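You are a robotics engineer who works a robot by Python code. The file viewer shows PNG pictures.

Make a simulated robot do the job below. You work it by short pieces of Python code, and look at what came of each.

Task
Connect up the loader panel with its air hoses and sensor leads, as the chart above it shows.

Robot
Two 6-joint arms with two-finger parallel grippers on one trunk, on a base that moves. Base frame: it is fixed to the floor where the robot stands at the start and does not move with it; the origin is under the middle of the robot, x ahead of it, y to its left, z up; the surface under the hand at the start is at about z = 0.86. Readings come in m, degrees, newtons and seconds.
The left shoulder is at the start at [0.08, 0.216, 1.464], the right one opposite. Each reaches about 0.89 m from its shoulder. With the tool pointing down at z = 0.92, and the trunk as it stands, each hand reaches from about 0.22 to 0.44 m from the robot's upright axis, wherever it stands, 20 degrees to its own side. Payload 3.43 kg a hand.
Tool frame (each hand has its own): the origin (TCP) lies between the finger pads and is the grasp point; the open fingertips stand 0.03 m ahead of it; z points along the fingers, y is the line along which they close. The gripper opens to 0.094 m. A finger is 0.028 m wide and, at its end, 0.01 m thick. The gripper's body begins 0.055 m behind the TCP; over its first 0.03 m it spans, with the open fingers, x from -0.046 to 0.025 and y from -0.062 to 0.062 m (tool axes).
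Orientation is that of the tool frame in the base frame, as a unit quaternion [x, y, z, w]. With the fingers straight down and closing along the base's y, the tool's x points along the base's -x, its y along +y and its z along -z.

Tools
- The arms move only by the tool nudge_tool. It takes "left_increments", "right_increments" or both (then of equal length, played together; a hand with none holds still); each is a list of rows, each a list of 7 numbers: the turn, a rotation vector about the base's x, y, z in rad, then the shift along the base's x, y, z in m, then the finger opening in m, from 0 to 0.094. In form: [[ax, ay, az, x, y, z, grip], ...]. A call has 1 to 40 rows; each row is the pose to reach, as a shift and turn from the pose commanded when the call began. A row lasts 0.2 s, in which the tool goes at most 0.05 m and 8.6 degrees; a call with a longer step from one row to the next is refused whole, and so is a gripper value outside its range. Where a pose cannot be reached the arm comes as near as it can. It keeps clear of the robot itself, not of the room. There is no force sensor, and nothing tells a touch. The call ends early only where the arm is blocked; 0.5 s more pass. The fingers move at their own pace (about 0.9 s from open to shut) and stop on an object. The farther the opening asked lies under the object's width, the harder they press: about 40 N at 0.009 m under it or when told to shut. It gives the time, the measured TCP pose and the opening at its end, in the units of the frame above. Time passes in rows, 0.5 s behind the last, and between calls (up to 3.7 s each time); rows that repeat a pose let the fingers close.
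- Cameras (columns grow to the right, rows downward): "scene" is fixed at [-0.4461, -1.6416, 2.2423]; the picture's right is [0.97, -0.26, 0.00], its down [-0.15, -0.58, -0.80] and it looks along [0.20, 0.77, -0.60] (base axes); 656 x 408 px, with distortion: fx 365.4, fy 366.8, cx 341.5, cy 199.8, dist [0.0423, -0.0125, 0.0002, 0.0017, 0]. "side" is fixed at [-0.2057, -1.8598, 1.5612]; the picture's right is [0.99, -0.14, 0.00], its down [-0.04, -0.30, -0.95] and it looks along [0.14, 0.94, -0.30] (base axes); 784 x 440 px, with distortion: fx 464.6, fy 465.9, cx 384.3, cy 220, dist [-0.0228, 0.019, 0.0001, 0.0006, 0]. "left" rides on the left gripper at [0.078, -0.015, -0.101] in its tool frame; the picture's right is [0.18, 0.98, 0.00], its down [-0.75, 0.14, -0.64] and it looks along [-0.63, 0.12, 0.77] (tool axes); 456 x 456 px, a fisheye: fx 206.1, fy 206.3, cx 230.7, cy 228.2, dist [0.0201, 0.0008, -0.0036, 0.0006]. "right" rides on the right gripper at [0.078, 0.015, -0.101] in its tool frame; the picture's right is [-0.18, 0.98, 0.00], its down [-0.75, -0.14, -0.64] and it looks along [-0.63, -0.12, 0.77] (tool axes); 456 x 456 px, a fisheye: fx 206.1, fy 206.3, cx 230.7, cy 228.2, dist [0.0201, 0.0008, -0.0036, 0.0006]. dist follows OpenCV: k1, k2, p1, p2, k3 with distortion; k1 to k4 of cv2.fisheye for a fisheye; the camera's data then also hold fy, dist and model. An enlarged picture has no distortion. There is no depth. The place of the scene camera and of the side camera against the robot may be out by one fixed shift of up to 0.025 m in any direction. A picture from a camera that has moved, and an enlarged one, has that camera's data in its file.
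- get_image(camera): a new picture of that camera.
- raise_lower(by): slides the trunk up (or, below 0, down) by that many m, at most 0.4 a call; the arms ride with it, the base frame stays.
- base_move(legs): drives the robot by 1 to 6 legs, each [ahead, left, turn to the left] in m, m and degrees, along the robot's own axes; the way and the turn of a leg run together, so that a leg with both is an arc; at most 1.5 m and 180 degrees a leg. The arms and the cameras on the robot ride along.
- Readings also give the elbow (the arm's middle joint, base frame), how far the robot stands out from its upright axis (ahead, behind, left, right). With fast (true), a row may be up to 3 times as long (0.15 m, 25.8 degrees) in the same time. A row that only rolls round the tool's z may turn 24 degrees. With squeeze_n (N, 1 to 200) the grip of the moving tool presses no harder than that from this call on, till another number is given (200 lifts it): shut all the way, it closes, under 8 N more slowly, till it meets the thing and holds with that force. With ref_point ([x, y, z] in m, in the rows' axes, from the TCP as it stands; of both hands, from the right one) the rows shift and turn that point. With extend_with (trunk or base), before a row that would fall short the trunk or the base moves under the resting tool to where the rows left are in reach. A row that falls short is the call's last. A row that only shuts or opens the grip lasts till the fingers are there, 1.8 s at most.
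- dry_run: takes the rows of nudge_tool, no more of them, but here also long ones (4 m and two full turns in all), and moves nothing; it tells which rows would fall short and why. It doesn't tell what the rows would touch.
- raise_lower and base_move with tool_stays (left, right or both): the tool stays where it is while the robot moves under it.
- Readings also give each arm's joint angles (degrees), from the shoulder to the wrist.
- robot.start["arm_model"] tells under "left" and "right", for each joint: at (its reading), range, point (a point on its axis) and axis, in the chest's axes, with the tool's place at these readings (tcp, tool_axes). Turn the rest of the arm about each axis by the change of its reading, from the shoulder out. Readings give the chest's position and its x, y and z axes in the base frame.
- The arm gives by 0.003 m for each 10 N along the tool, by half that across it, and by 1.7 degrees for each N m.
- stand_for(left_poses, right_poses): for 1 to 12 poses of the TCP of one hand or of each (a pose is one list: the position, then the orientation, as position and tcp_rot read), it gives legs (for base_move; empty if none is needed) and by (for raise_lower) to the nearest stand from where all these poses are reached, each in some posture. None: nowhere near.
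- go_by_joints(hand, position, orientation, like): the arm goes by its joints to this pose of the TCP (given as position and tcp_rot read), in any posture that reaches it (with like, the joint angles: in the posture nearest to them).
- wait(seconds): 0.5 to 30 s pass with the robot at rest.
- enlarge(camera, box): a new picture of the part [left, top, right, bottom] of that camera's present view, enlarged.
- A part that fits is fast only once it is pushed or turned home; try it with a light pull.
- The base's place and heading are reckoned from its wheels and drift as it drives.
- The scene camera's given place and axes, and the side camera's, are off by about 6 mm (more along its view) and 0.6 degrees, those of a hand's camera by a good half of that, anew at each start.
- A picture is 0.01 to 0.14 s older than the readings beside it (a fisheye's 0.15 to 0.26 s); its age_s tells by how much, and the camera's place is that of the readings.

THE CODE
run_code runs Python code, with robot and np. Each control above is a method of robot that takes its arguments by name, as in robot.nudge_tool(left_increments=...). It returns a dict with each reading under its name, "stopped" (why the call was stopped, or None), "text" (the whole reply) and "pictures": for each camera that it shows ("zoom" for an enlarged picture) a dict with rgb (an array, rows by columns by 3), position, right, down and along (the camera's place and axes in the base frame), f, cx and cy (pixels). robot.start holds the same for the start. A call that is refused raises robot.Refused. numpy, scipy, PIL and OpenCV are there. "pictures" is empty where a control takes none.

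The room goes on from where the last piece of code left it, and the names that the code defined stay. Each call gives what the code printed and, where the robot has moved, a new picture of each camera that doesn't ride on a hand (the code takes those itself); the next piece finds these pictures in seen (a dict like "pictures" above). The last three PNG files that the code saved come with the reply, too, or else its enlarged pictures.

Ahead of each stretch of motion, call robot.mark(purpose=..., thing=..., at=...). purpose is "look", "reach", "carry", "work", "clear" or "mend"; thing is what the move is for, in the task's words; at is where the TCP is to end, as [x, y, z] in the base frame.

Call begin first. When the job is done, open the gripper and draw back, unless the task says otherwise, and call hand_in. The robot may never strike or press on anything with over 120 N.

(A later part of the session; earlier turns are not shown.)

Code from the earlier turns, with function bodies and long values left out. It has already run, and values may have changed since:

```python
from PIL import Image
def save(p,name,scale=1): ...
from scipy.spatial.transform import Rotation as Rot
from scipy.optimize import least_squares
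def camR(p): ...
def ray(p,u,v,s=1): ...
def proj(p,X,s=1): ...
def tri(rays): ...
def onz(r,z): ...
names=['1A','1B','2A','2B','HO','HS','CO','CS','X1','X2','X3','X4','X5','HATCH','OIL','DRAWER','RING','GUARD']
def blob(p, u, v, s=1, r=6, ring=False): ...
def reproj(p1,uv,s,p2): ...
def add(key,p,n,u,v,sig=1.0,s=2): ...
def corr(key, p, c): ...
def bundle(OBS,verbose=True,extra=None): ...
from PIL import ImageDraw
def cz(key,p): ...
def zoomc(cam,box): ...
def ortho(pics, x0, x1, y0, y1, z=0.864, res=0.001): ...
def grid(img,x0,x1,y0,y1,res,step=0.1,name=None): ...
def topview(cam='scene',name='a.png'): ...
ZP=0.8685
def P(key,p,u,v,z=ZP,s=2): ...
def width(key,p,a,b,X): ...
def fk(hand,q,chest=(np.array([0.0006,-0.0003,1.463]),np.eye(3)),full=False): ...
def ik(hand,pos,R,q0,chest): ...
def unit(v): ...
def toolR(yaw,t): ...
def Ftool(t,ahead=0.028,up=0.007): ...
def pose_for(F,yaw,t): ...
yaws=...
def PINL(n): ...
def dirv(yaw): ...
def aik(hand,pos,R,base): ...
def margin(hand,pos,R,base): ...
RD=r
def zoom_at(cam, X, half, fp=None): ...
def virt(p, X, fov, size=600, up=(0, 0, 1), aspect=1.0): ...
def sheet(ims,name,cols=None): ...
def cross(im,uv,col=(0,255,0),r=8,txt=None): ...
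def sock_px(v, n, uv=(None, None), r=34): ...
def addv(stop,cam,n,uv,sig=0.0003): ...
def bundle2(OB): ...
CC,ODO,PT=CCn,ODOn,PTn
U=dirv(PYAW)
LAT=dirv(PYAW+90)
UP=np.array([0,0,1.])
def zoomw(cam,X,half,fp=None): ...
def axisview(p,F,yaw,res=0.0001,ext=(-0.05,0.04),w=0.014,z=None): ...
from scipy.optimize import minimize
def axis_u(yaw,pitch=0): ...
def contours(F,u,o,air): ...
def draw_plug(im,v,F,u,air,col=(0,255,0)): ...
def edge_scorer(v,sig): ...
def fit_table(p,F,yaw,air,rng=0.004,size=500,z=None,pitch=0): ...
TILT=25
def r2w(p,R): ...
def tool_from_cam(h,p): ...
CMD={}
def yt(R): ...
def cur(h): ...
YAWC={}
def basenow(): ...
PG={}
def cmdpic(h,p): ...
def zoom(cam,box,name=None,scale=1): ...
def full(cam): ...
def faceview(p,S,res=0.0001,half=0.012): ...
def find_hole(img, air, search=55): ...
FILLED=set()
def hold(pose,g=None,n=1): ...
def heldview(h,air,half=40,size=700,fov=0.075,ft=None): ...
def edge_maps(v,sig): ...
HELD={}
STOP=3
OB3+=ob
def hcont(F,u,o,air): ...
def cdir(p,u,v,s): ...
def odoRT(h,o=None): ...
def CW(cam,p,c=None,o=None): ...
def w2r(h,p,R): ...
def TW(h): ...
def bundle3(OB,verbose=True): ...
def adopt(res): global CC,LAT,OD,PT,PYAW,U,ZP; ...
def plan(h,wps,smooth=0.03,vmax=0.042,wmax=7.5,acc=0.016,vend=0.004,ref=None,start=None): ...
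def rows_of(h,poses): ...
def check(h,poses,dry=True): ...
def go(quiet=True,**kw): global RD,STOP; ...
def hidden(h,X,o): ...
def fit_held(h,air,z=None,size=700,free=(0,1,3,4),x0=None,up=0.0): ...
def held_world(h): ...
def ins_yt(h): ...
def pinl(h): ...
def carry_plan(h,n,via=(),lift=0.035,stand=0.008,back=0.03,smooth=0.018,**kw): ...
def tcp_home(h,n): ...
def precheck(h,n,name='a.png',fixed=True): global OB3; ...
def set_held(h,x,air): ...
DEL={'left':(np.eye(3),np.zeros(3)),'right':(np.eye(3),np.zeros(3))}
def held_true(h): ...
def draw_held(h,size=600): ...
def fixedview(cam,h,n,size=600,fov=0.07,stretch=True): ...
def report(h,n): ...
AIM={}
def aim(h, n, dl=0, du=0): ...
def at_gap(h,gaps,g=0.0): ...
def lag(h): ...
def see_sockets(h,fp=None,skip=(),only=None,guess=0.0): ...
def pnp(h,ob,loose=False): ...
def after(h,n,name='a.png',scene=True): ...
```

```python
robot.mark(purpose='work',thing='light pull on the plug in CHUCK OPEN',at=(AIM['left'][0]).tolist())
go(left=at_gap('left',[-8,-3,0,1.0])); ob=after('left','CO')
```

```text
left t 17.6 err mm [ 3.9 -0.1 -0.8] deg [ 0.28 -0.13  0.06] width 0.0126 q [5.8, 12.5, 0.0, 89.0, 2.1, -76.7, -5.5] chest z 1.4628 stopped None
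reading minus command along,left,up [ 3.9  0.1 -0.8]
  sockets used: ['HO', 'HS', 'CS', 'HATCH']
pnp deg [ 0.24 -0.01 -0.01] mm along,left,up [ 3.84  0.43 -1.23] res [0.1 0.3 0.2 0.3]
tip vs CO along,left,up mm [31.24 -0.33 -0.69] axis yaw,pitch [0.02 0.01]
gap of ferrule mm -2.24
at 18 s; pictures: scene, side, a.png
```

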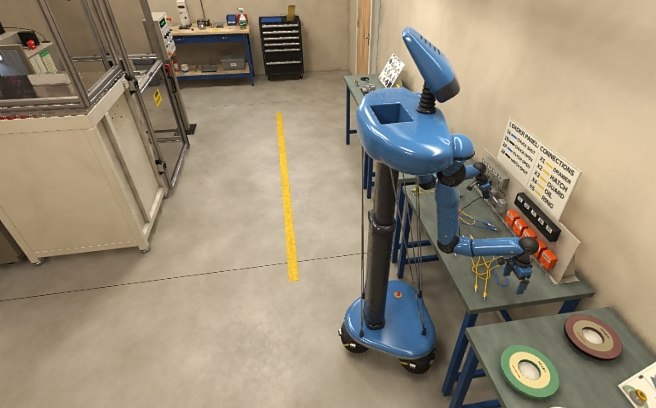

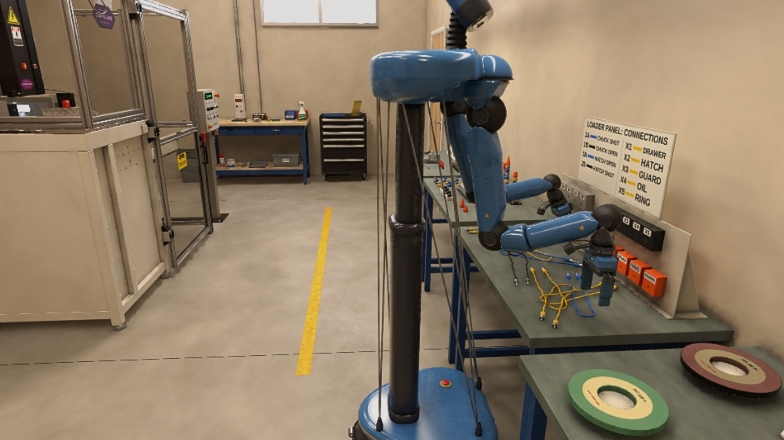

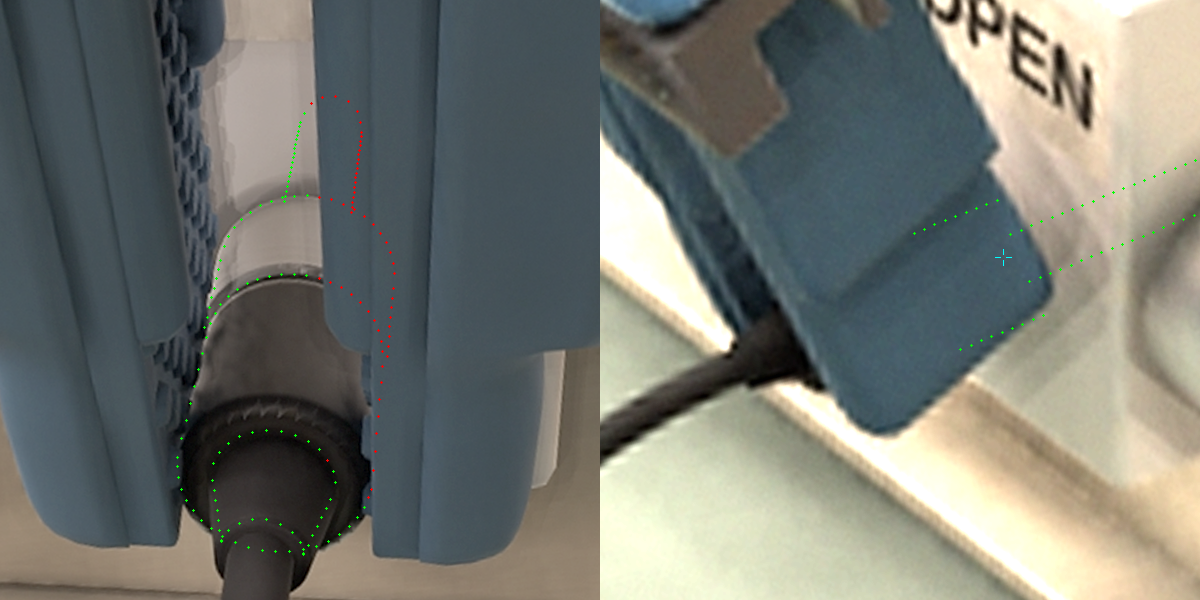

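```python
def topview(cam='scene',name='a.png',a=(0.38,0.92,-0.82,0.22)):
    if cam=='scene': boxes=[[405,165,505,225],[420,205,520,265],[445,245,545,310],[470,195,570,260]]
    else: boxes=[[445,205,570,270],[480,245,605,315],[510,275,640,345],[540,225,665,295]]
    P=[CW(cam,full(cam))]+[CW(cam,zoom(cam,b)) for b in boxes]
    return grid(ortho(P,*a,z=ZP-0.002,res=0.00075),*a,0.00075,name=name)
im=topview('scene','a.png'); im=topview('side','b.png')
ims=[]
for n in('Kb2','Kb1'):
    F=PT[n]-dirv(yaws[n])*0.027; F2,y2,im=fit_table(zoomw('side',F,14),F,yaws[n],True,rng=0.002,size=400); print(n,F2,y2,F2-F); ims.append(im); PG[n]=(F2,y2)
sheet(ims,'c.png')
```

```text
Kb2 [ 0.5227 -0.4467  0.8666] -101.80198881711583 [ 0.0006  0.0021 -0.0002]
Kb1 [ 0.4808 -0.4475  0.8666] -101.19487819173469 [-0.0013  0.0051  0.0002]
at 18 s; pictures: a.png, b.png, c.png
```

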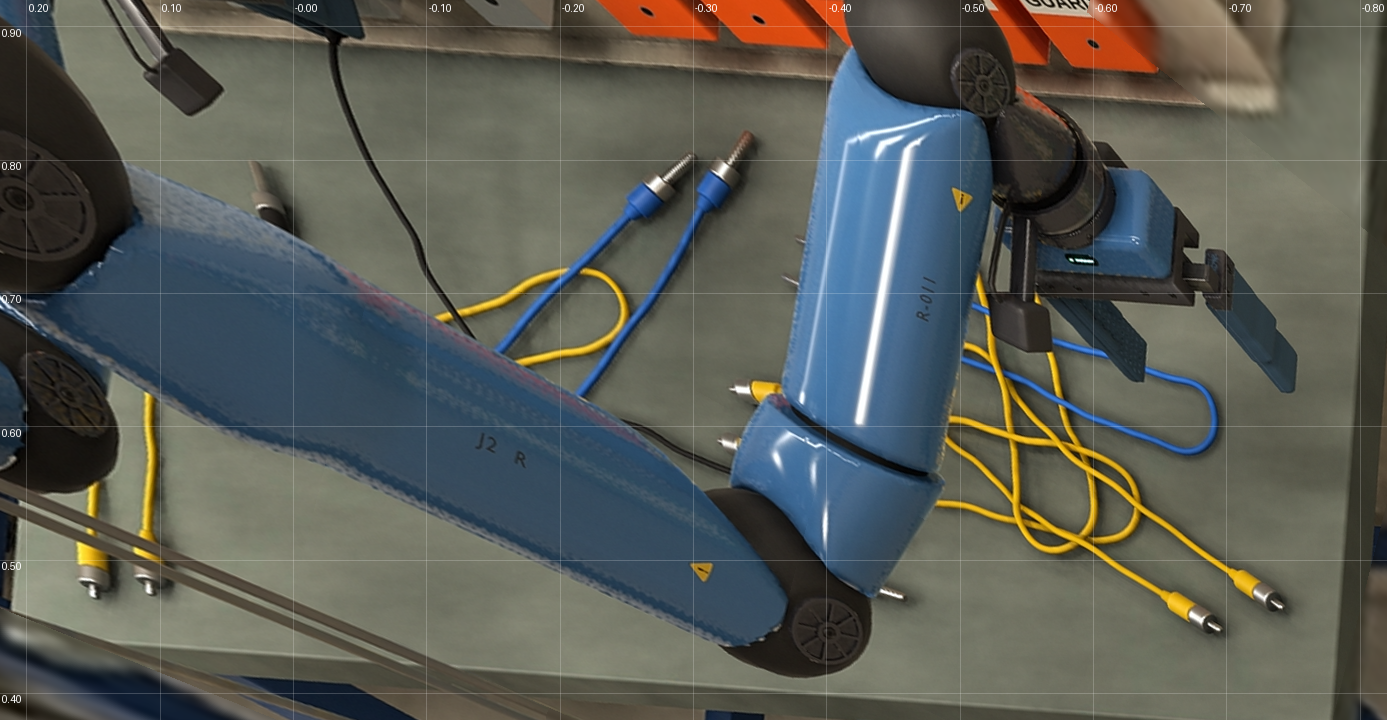

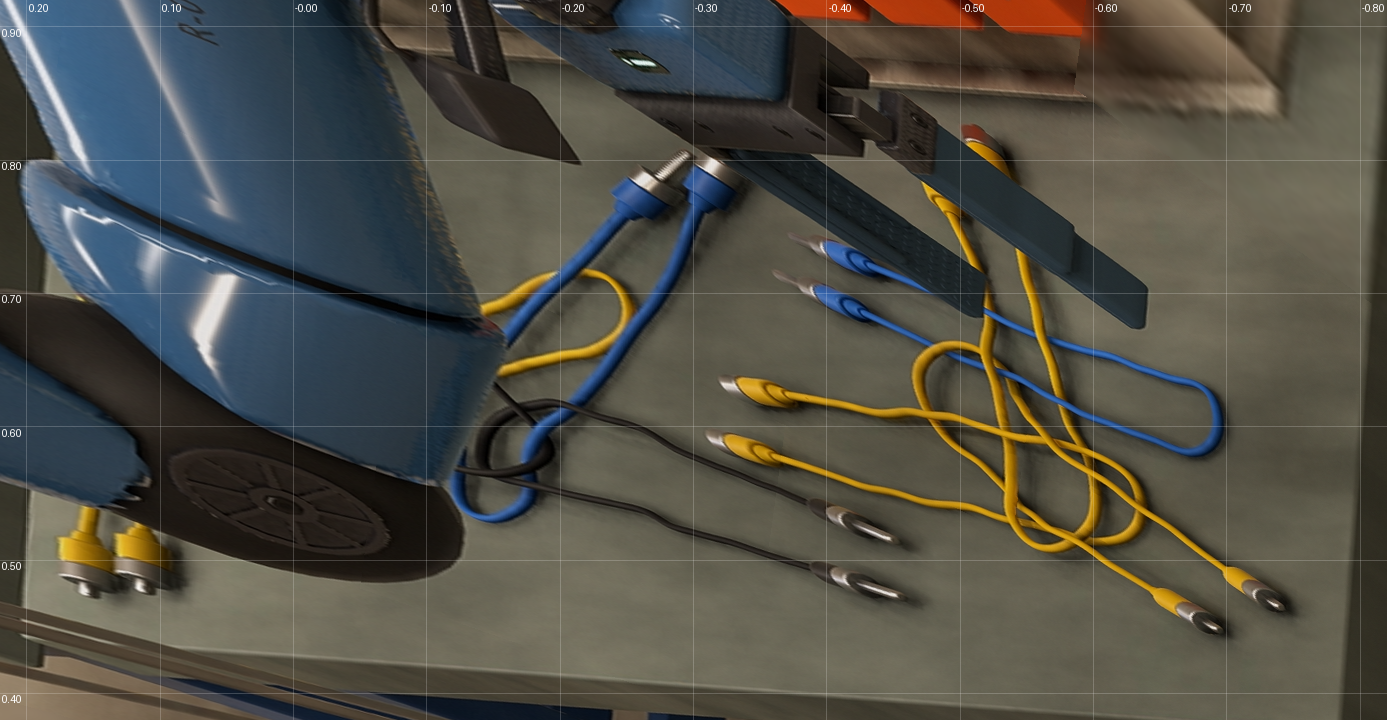

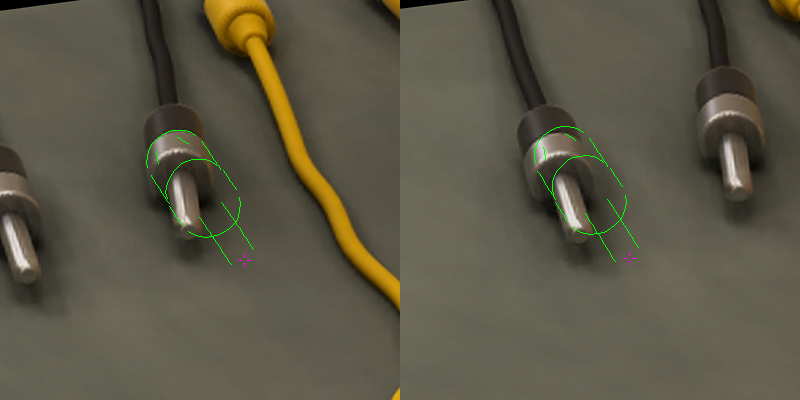

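```python
def release_plan(h,neutral,back=0.035,up=0.03,g=0.032):
    a=at_gap(h,[neutral]); P=a+hold(a[0],g); y,t=yt(a[0][1]); y+=360*round((YAWC[h]-y)/360); F=a[0][0]+a[0][1]@Ftool(TILT)
    return P+plan(h,[(F-U*back+UP*up,y,t,g)],start=P[-1],acc=0.012)
PATH=release_plan('left',-2.0)
robot.mark(purpose='clear',thing='black air hose plug in CHUCK OPEN',at=PATH[-1][0].tolist())
go(left=PATH); FILLED.add('CO')
def seatview(cam,n,size=600,fov=0.07,h=None):
    z=zoomw(cam,PT[n]-0.015*U,12 if cam in('scene','side') else 40)
    if cam in DEL:
        Rd,t=DEL[cam]; z=dict(z); z['position']=Rd@z['position']+t
        for k in('right','down','along'): z[k]=Rd@z[k]
    v=virt(z,PT[n]-0.015*U,fov,size); im=Image.fromarray((255*(v['rgb']/255.)**0.8).astype(np.uint8)); d=ImageDraw.Draw(im)
    for q in proj(v,np.concatenate(contours(PT[n],U,v['position'],False)[-9:])): d.ellipse([q[0]-1,q[1]-1,q[0]+1,q[1]+1],fill=(0,255,0))
    return im
ob,si=see_sockets('left'); OB3+=ob; pnp('left',ob)
sheet([seatview('left','CO',750),seatview('scene','CO',750)],'a.png'); save(full('left'),'b.png',2)
```

```text
left t 19.7 err mm [ 0.7  0.3 -0.1] deg [-0.27  0.02 -0.06] width 0.0325 q [6.5, 7.9, 0.0, 100.5, 2.8, -83.8, -5.8] chest z 1.4626 stopped None
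  sockets used: ['HO', 'HS', 'CS', 'HATCH']
pnp deg [-0.26  0.02 -0.07] mm along,left,up [ 0.    0.28 -0.11] res [0.5 0.5 0.2 0.1]
at 20 s; pictures: scene, side, a.png, b.png
```

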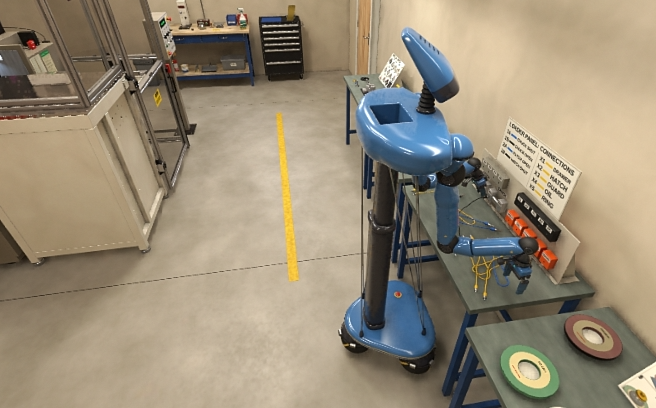

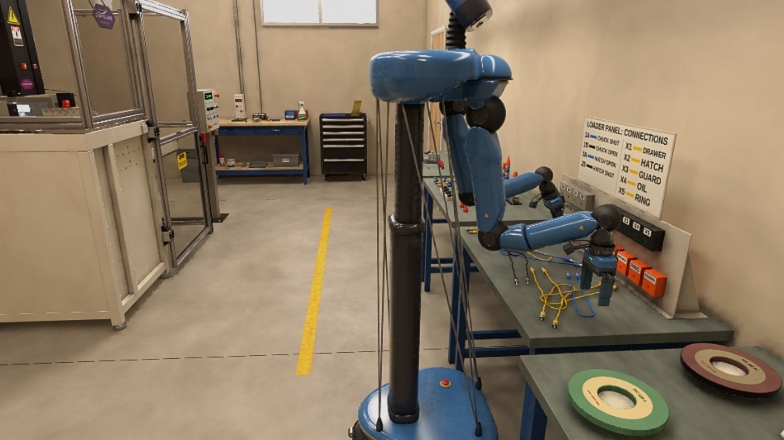

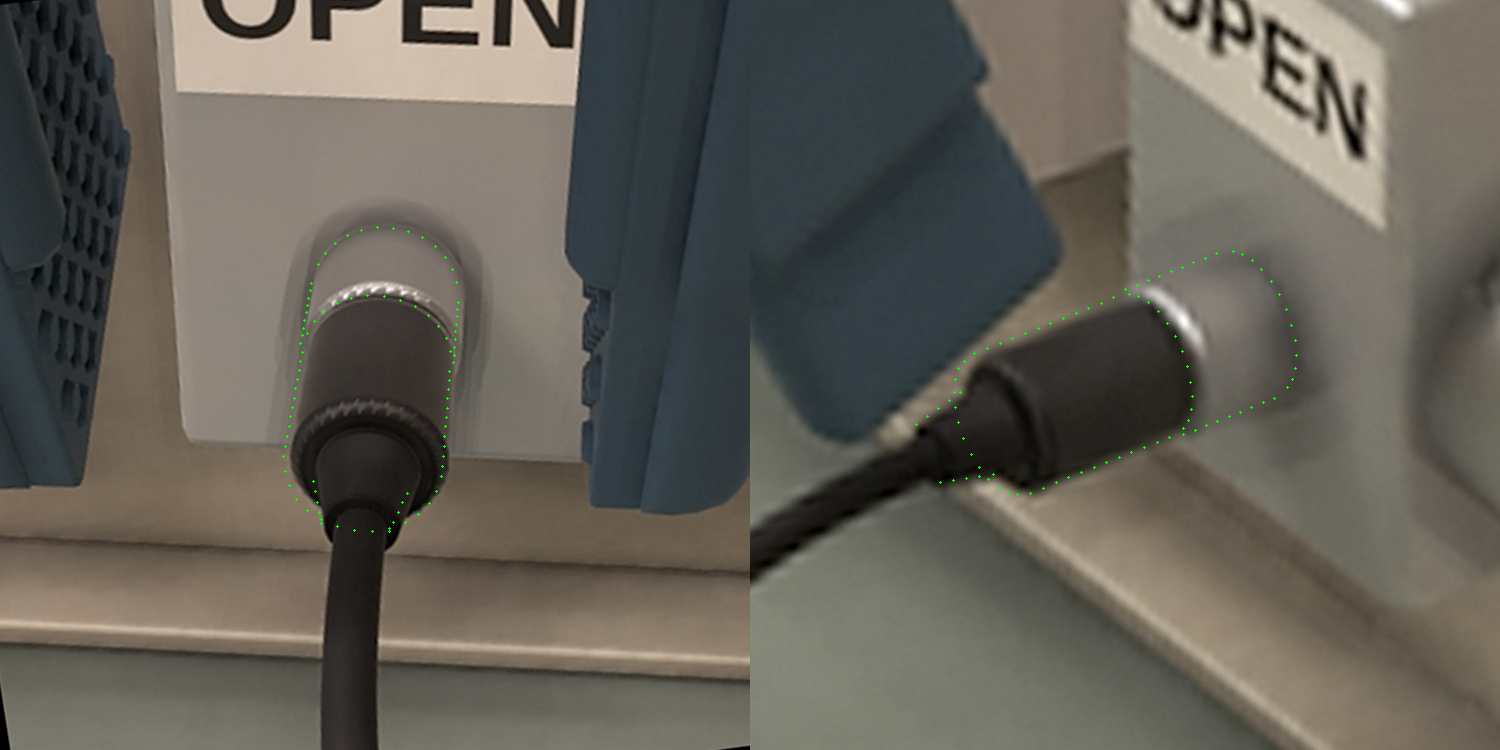

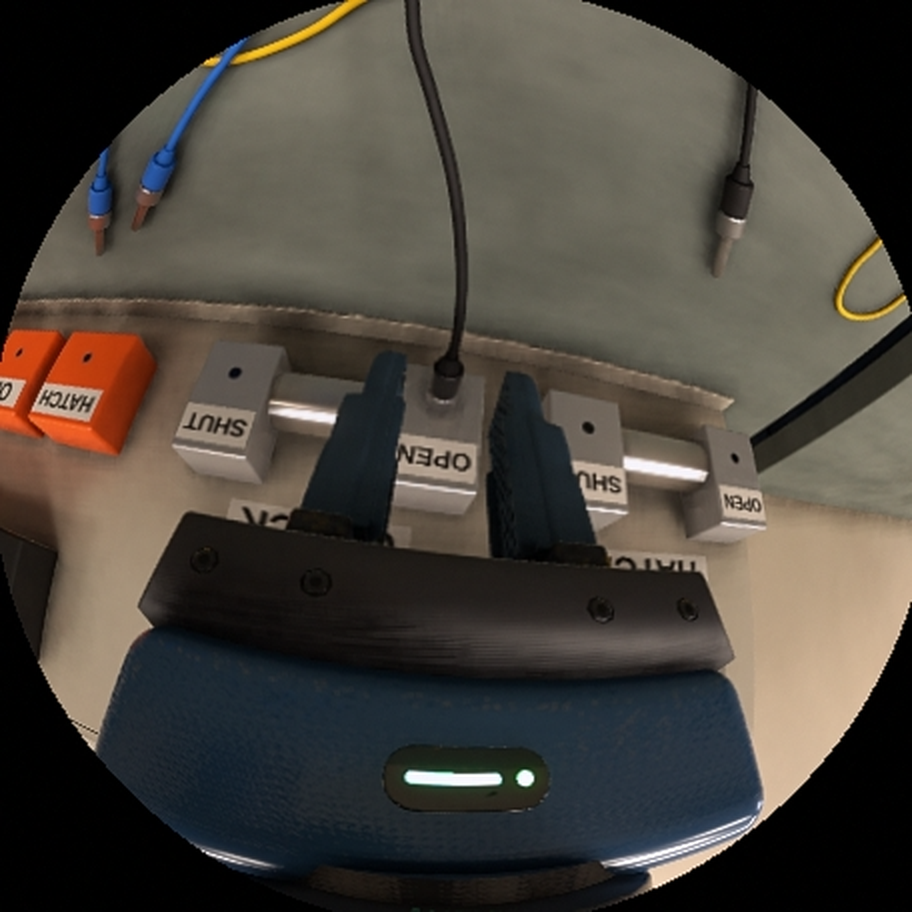

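```python
def find_plug(cam,F,yaw,air,rng=0.012,yr=15,half=None,size=500,zc=None):
    F=np.array([F[0],F[1],ZP if zc is None else zc]); fp=full(cam); dist=np.linalg.norm(F-CW(cam,fp)['position'])
    p=zoomw(cam,F-0.006*dirv(yaw),half or max(12,0.055*fp['f']/dist),fp); v=virt(p,F-0.008*dirv(yaw),0.11,size,up=(1,0,0) if abs(unit(F-p['position'])[2])>0.9 else (0,0,1)); s=edge_scorer(v,2.5); o=v['position']
    a=unit((F-o)*[1,1,0]); b=np.cross(UP,a); st=0.0015; sa=st/max(0.3,abs(unit(F-o)[2])); best=[]
    for i in np.arange(-rng,rng+1e-6,sa):
        for j in np.arange(-rng,rng+1e-6,st):
            for dy in np.arange(-yr,yr+1,5): G=F+i*a+j*b; best.append((-s(contours(G,dirv(yaw+dy),o,air)),G,yaw+dy))
    best.sort(key=lambda x:x[0]); _,G,y=best[0]; s2=edge_scorer(v,1.5)
    f=lambda x:-s2(contours(G+np.array([x[0],x[1],0])*1e-3,dirv(y+2*x[2]),o,air)); x=np.zeros(3)
    x=minimize(f,x,method='Nelder-Mead',options=dict(initial_simplex=np.vstack([x,x+np.eye(3)*0.6]),xatol=0.02,fatol=1e-4)).x
    G=G+np.array([x[0],x[1],0])*1e-3; y=y+2*x[2]; im=Image.fromarray((255*(v['rgb']/255.)**0.8).astype(np.uint8)); draw_plug(im,v,G,dirv(y),air); print(cam,'plug',G,round(y,1)); return G,y,im
F,y,im1=find_plug('side',(0.526,-0.428),-112,True)
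PG['Kb2']=(F,y)
robot.mark(purpose='reach',thing='second black air hose plug',at=pose_for(F,y,TILT)[0].tolist())
PATH=plan('left',[(np.array([0.74,-0.15,0.98]),-18,TILT,0.032),(F+[0,0,0.04],y,TILT,0.032)],smooth=0.04)
im1.save('a.png'); ok=check('left',PATH)
```

```text
side plug [ 0.524  -0.4295  0.8666] -113.5
left 18 rows; least joint margin 22.3 at row 17 [-35.  -4.   0. 104.  24. -93. -71.]
every row is in reach
at 20 s; pictures: scene, side, a.png
```

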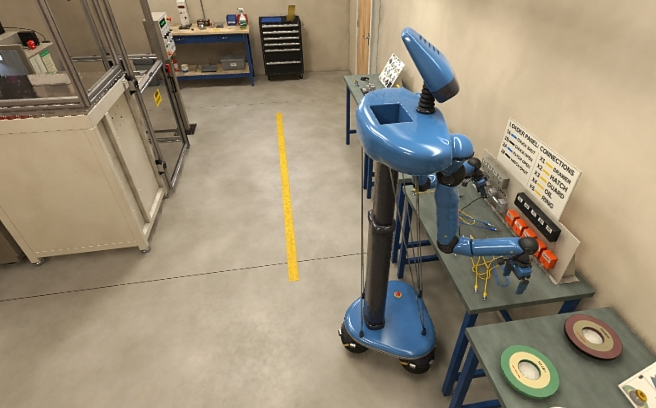

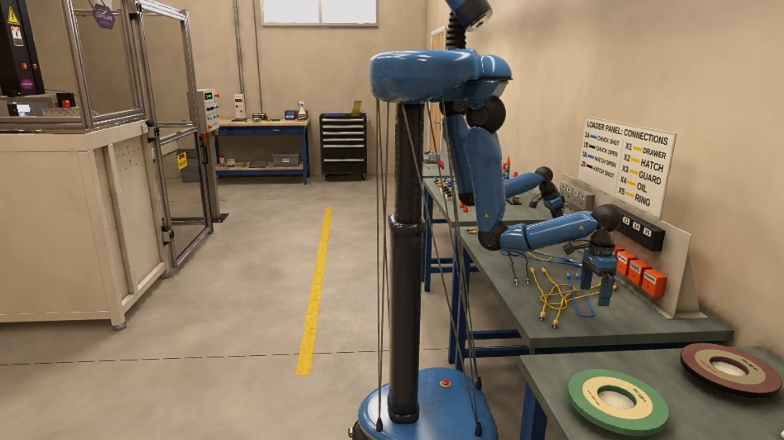

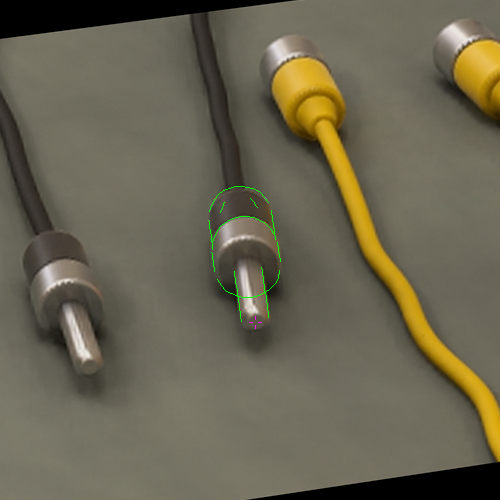

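```python
def hover(h,key,air,rng=0.005,yr=5):
    F,y=PG[key]; F2,y2,im=find_plug(h,F,y,air,rng=rng,yr=yr,size=700); print('moved by',np.round((F2-F)*1000,1),round(y2-y,1)); PG[key]=(F2,y2)
    fp=full(h); sheet([im,Image.fromarray(np.rot90(fp['rgb'],2)).resize((700,700),Image.LANCZOS)],'a.png')
go(left=PATH); hover('left','Kb2',True)
```

```text
left t 23.7 err mm [-1.2  0.8 -0.8] deg [-0.02 -0.   -0.19] width 0.0325 q [-35.4, -3.9, 0.0, 104.0, 24.1, -92.6, -71.5] chest z 1.4626 stopped None
left plug [ 0.5244 -0.4305  0.8666] -113.7
moved by [ 0.3 -1.   0. ] -0.2
at 24 s; pictures: scene, side, a.png
```

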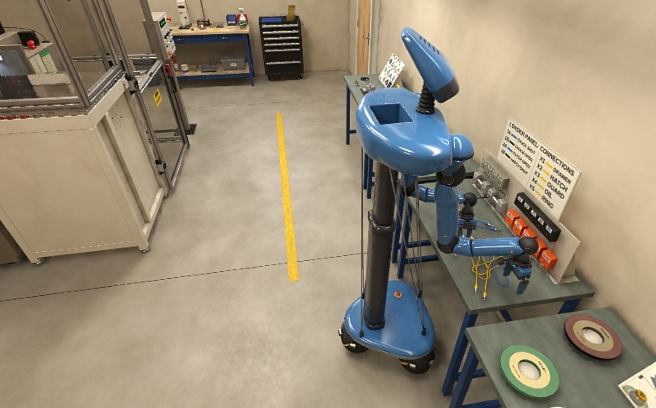

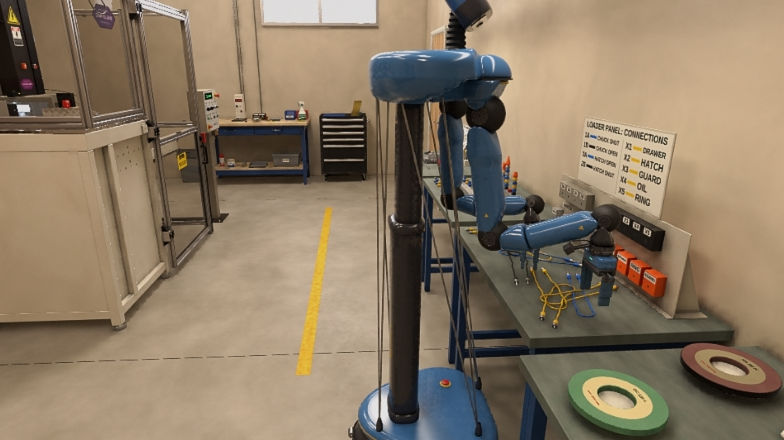

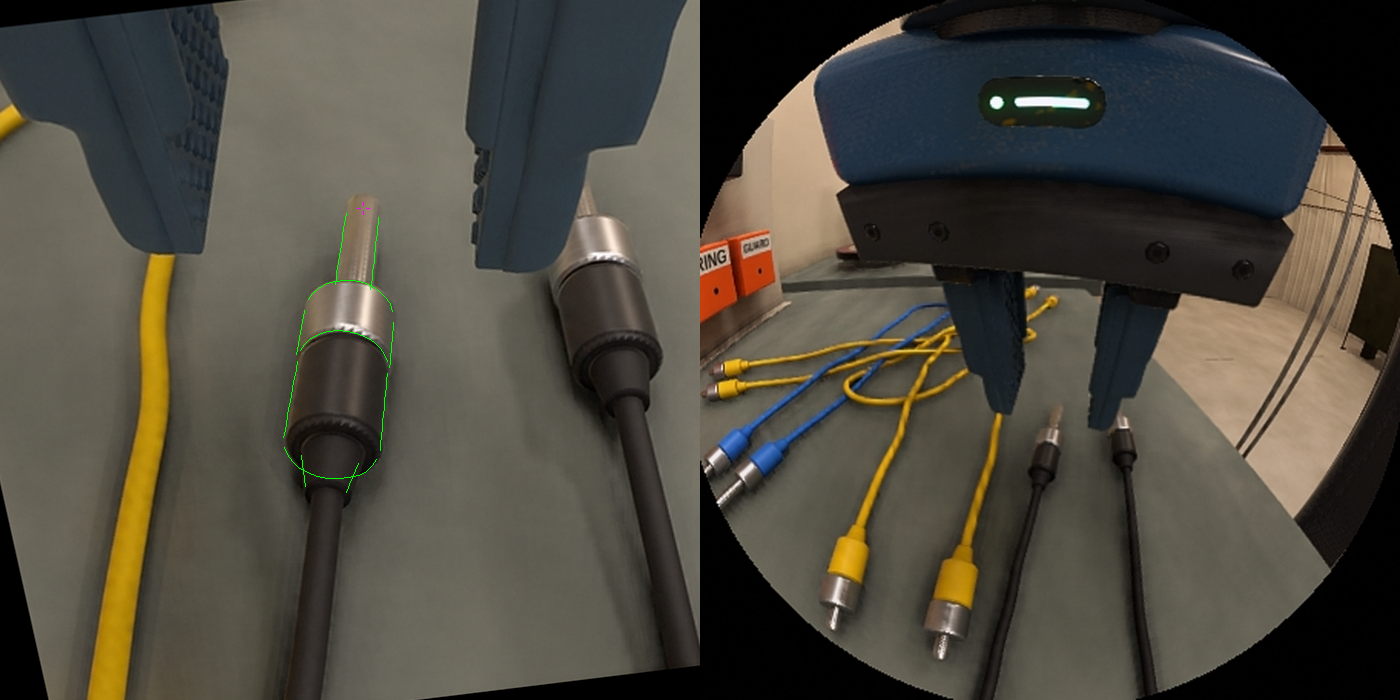

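```python
def grasp(h,key,air,g=0.028,dz=0.0,back=0.0015):
    F,y=PG[key]; y+=360*round((YAWC[h]-y)/360); G=F-back*dirv(y)+UP*dz
    P=plan(h,[(G,y,TILT,g)],acc=0.008,vend=0.003); P=[(x[0],x[1],g,x[3]) for x in P]; P+=hold(P[-1])+hold(P[-1],0.0)
    go(**{h:P}); lag(h)
grasp('left','Kb2',True)
im=fit_held('left',True,up=0.3); DEL['left']=(np.eye(3),np.zeros(3))
F,u=held_world('left'); z=zoomw('side',F,12); v=virt(z,F,0.05,700); im2=Image.fromarray((255*(v['rgb']/255.)**0.7).astype(np.uint8)); draw_plug(im2,v,F,u,True)
p,R=TW('left')
for sx in(1,-1):
    for sy in(1,-1): cross(im2,proj(v,p+R@np.array([0.0137*sx,0.0074*sy,0.0297]))[0],(255,255,0))
sheet([im,im2],'a.png')
```

```text
left t 25.7 err mm [ 0.6 -0.   0. ] deg [-0.08  0.09  0.03] width 0.0127 q [-35.1, -3.6, 0.0, 96.6, 24.2, -86.1, -74.7] chest z 1.4626 stopped None
reading minus command along,left,up [0.6 0.  0. ]
held left along,left,up mm, yaw,pitch deg [-0.16 -0.2   0.3   0.44  1.28] score 2.267
at 26 s; pictures: scene, side, a.png
```

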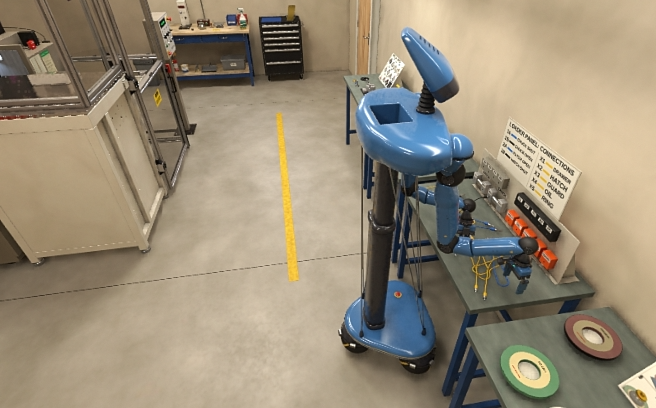

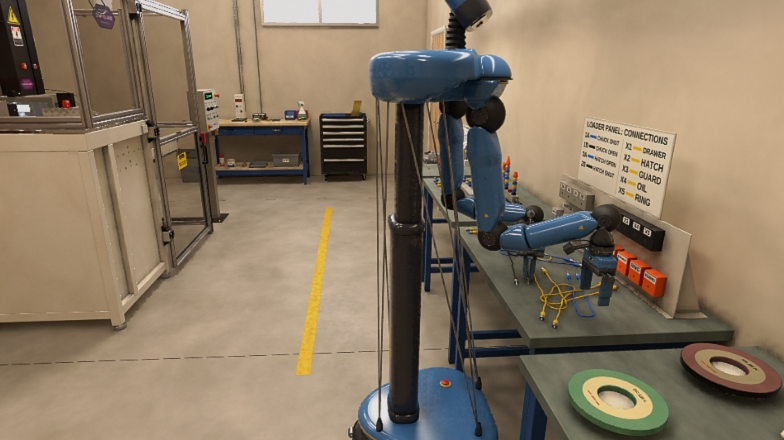

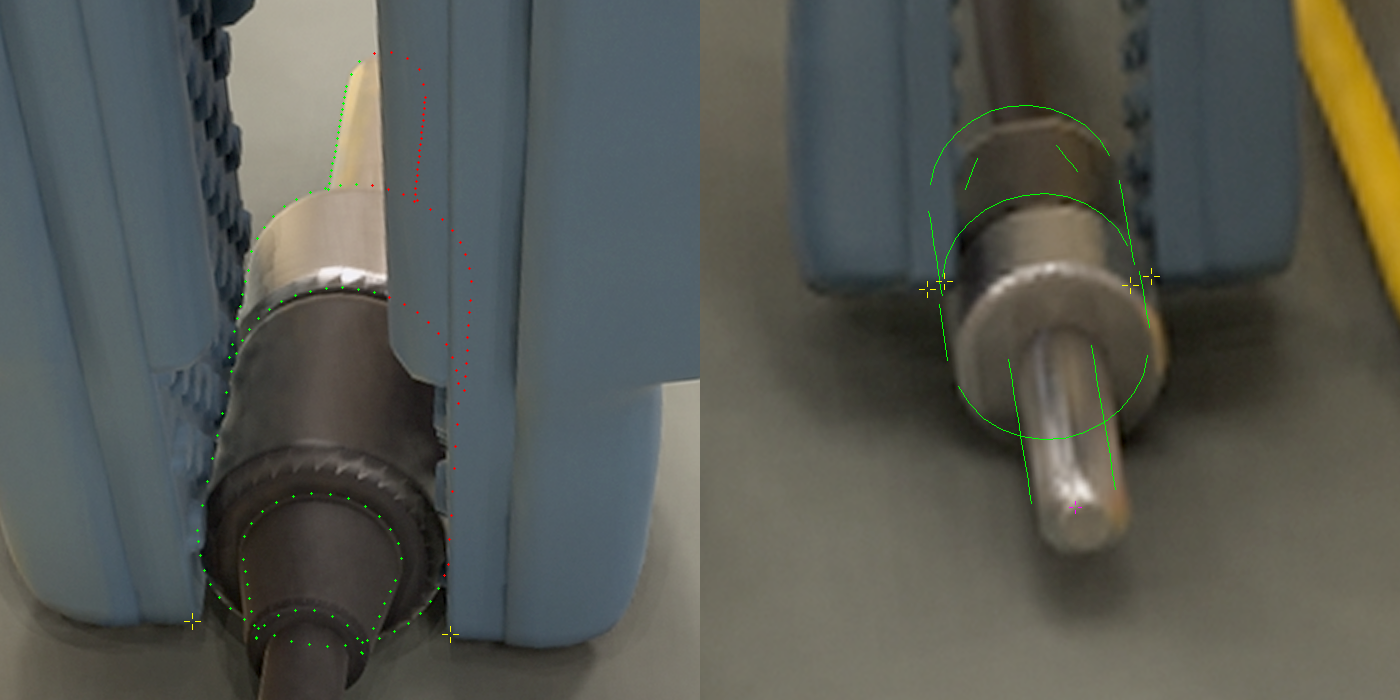

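```python
set_held('left',[0.4,-0.15,0.0,0.3,0.6],True)
def precheck(h,n,cams=('scene',)):
    global OB3
    lag(h); ob,si=see_sockets(h); OB3+=ob; pnp(h,ob); report(h,n)
    sheet([draw_held(h,600)]+[fixedview(c,h,n,600) for c in cams]+[Image.fromarray(np.rot90(full(h)['rgb'],2)).resize((600,600),Image.LANCZOS)],'a.png')
robot.mark(purpose='carry',thing='second black air hose plug to HATCH SHUT',at=tcp_home('left','HS'))
PATH=carry_plan('left','HS',via=[((0.522,-0.49,0.91),-108),((0.55,-0.53,0.96),-95),((0.63,-0.45,1.0),-62),((0.735,-0.2,1.0),-15),((0.775,-0.06,0.97),-5)],lift=0.015,back=0.025,smooth=0.02)
if check('left',PATH): go(left=PATH); precheck('left','HS'); im=topview('side','b.png')
```

```text
left 23 rows; least joint margin 21.2 at row 9 [-34.   0.   0. 117.   7. -94. -16.]
every row is in reach
left t 30.7 err mm [ 0.4  1.9 -1.1] deg [-0.15  0.37  0.01] width 0.0127 q [17.7, 10.3, 0.0, 91.6, 7.5, -78.9, -17.9] chest z 1.4626 stopped None
reading minus command along,left,up [ 0.3  1.9 -1.1]
  sockets used: ['HO', 'CS']
pnp deg [-0.13  0.1   0.02] mm along,left,up [-2.18  0.36 -0.81] res [0.5 0.3]
tip vs HS along,left,up mm [-10.22   0.32  -0.9 ] axis yaw,pitch [ 0.02 -0.09]
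at 31 s; pictures: scene, side, a.png, b.png
```

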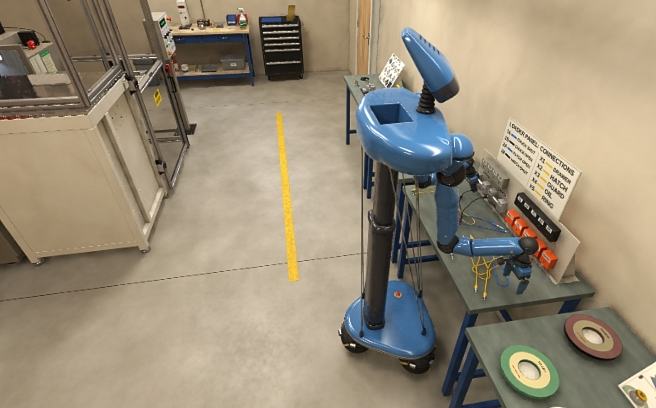

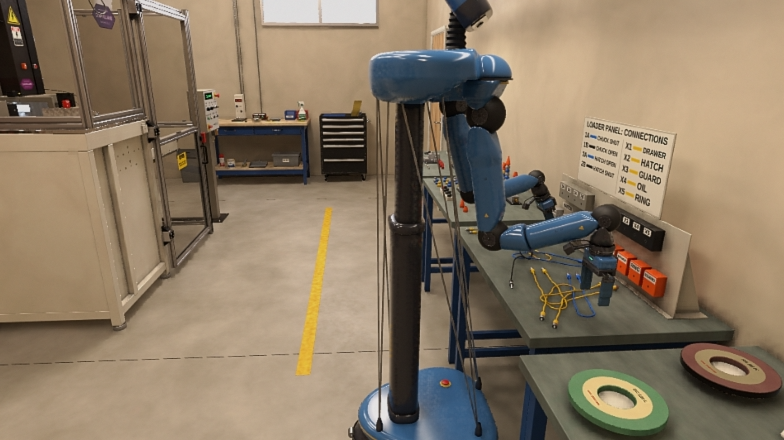

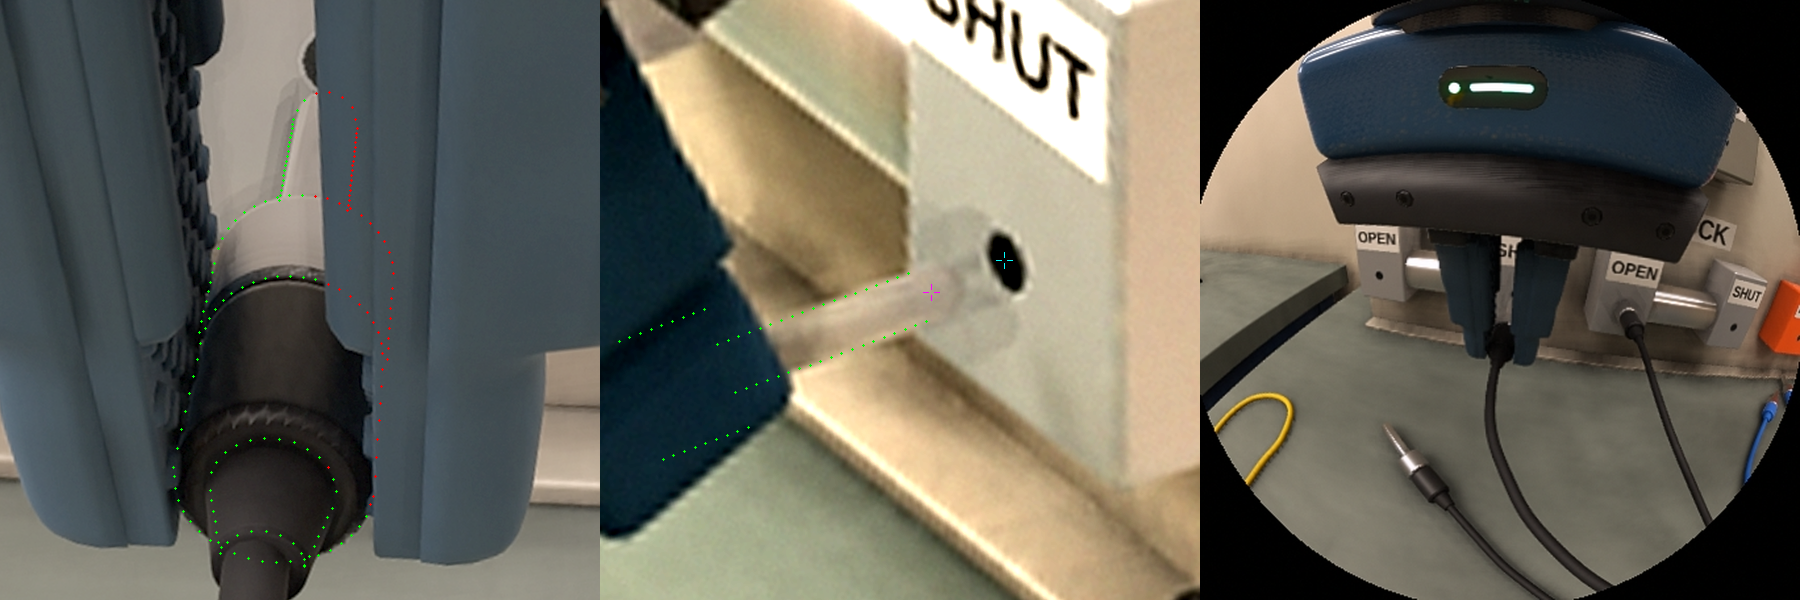

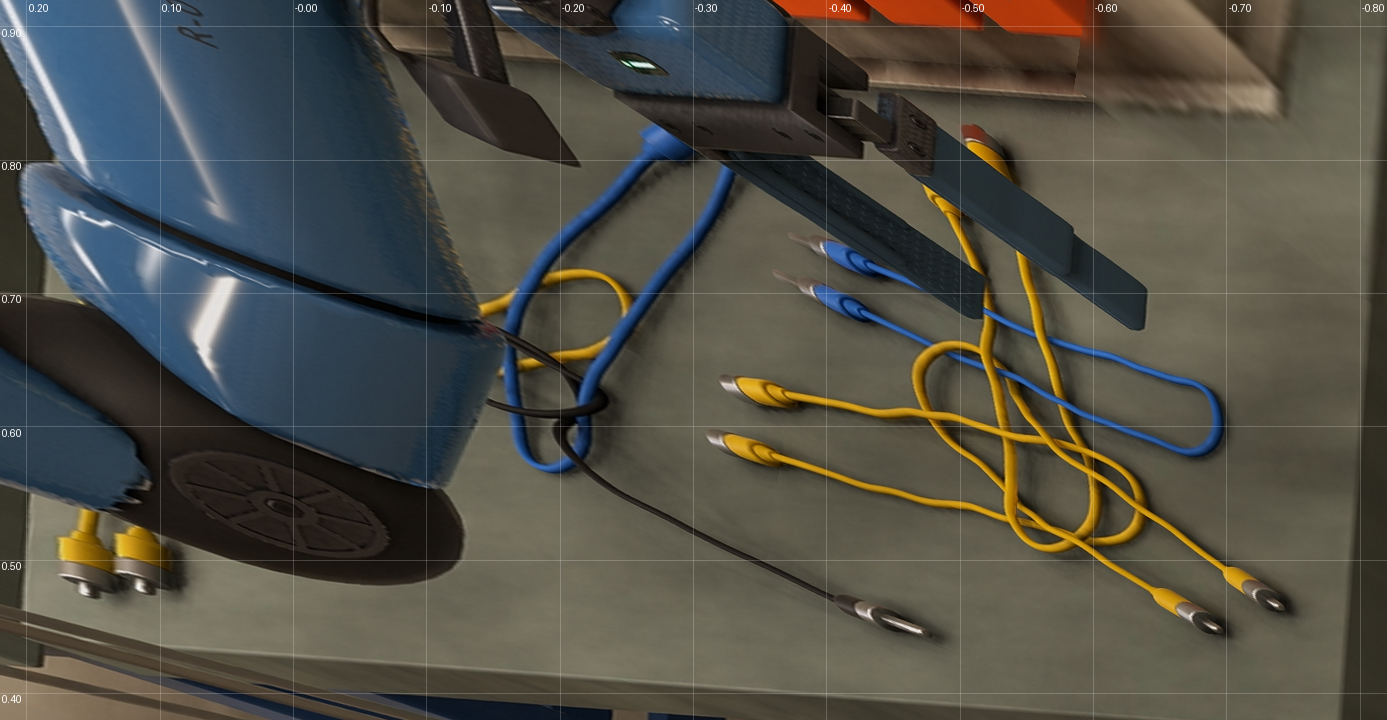

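```python
_fv=fixedview
def fixedview(cam,h,n,size=600,fov=0.07,stretch=True):
    F,u=held_true(h); tip=F+u*pinl(h); z=zoomw(cam,PT[n]-0.012*U,12); v=virt(z,PT[n]-0.015*U,fov,size); rgb=v['rgb'].astype(np.float32)
    if stretch:
        c=rgb[size//4:3*size//4,size//4:3*size//4]; lo,hi=np.percentile(c,2),np.percentile(c,96); rgb=np.clip((rgb-lo)/(hi-lo)*200+20,0,255)
    im=Image.fromarray(rgb.astype(np.uint8)); d=ImageDraw.Draw(im); o=v['position']; s=unit(np.cross(u,F-o)); pr=0.003 if HELD[h][2] else 0.0025
    def dot(X,c=(0,255,0)): q=proj(v,X)[0]; d.ellipse([q[0]-1,q[1]-1,q[0]+1,q[1]+1],fill=c)
    for sg in(1,-1):
        for a in np.arange(0,pinl(h)-0.001,0.0015): dot(F+u*a+sg*s*pr)
        for a in np.arange(-0.012,0.0001,0.0015): dot(F+u*a+sg*s*0.0073)
    p,R=TW(h); Rd,t=DEL[h]
    for k in np.arange(-0.0137,0.0138,0.002): dot(Rd@(p+R@np.array([k,-0.0155,0.0297]))+t,(255,255,0))
    for k in np.arange(0.012,0.0297,0.002): dot(Rd@(p+R@np.array([-0.0137,-0.0074,k]))+t,(255,255,0)); dot(Rd@(p+R@np.array([-0.0137,-0.0155,k]))+t,(255,160,0))
    cross(im,proj(v,tip)[0],(255,0,255)); cross(im,proj(v,PT[n])[0],(0,255,255)); return im
ob,si=see_sockets('left')
for o in ob:
    cw=CW('left',o[2]); d=camR(cw)@o[4]; X=cw['position']+d*((PT[o[3]]-cw['position'])@U)/(d@U); print(o[3],np.round(np.array([(X-PT[o[3]])@LAT,(X-PT[o[3]])[2]])*1000,2))
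sheet([fixedview('scene','left','HS',900)]+si[:0],'a.png'); sheet(si,'b.png')
print([round((PT[a]-PT[b])@LAT*1000,2) for a,b in zip(names[:-1],names[1:])])
```

```text
sockets used: ['HO', 'CS']
HO [-1.92  2.26]
CS [1.96 1.44]
[np.float64(59.68), np.float64(60.01), np.float64(59.93), np.float64(-239.29), np.float64(109.78), np.float64(79.83), np.float64(110.27), np.float64(139.57), np.float64(59.95), np.float64(60.01), np.float64(59.85), np.float64(60.05), np.float64(-267.39), np.float64(79.74), np.float64(79.93), np.float64(79.98), np.float64(80.01)]
at 31 s; pictures: a.png, b.png
```

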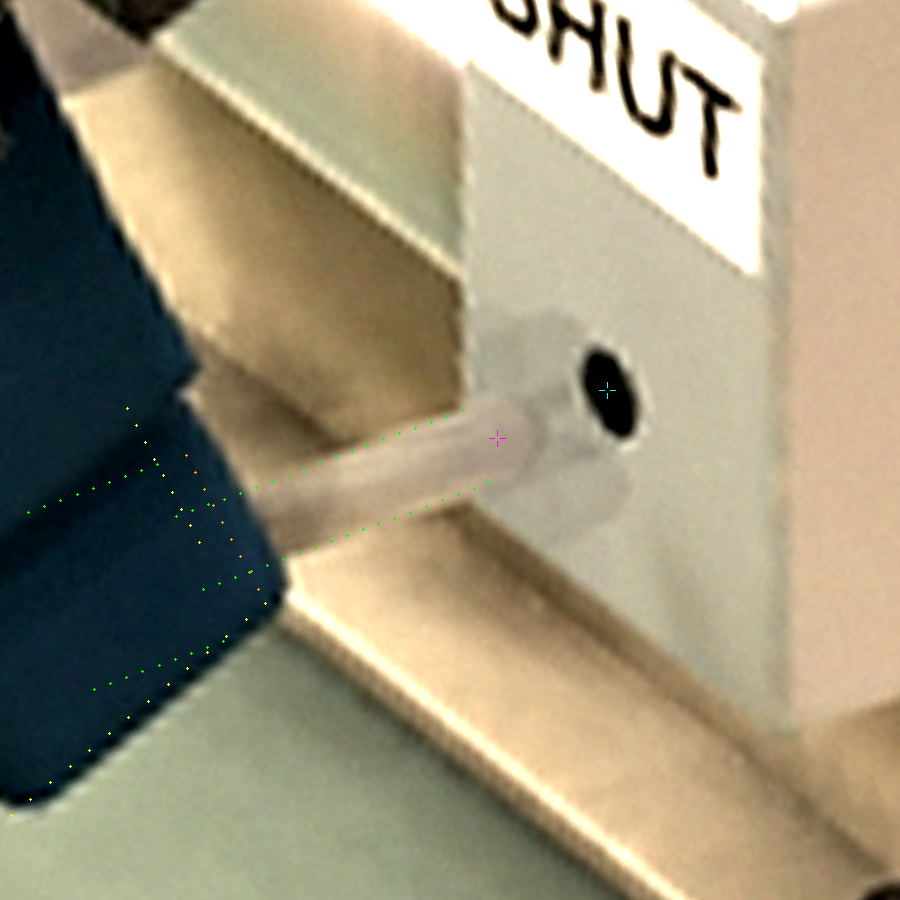

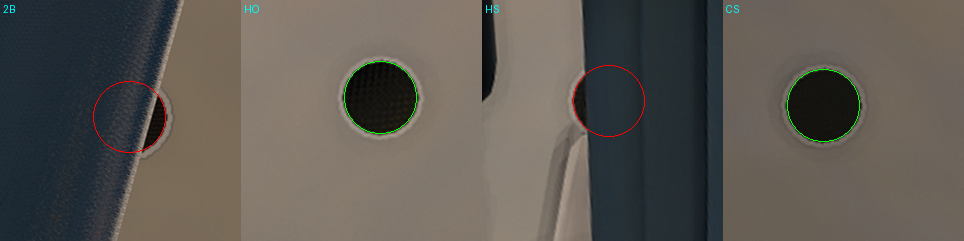

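```python
def push(h,n,over,dl=0,du=0,scene=True):
    aim(h,n,dl,du); F,u=held_true(h); g0=(PT[n]-F)@U*1000; L=pinl(h)*1000
    if HELD[h][2]: gaps=[g0-(g0-L)*0.35,g0-(g0-L)*0.7,L-0.5,L-4,L-9]+list(np.linspace(L-15,-over+1.5,5))+[-over,-over]
    else: gaps=[g0-(g0-L)*0.35,g0-(g0-L)*0.7,L-0.5,L-3]+list(np.linspace(L-6,-over,max(2,int(np.ceil((L-6+over)/3.5))+1)))+[-over]
    go(**{h:at_gap(h,gaps)}); return after(h,n,scene=scene)
robot.mark(purpose='work',thing='push black air hose plug into HATCH SHUT',at=tcp_home('left','HS'))
ob=push('left','HS',10)
```

```text
left t 33.3 err mm [-11.4   1.6  -0.8] deg [0.1  1.06 0.08] width 0.0126 q [15.8, 17.0, 0.0, 82.5, 6.3, -77.1, -16.2] chest z 1.4631 stopped None
reading minus command along,left,up [-11.5   0.8  -0.8]
  sockets used: ['HO', 'CS']
pnp deg [ 0.08 -0.   -0.01] mm along,left,up [-12.16   0.26  -0.58] res [0.1 0.1]
tip vs HS along,left,up mm [29.06 -0.05  0.38] axis yaw,pitch [-0.02  0.08]
gap of ferrule mm -0.06
at 33 s; pictures: scene, side, a.png
```

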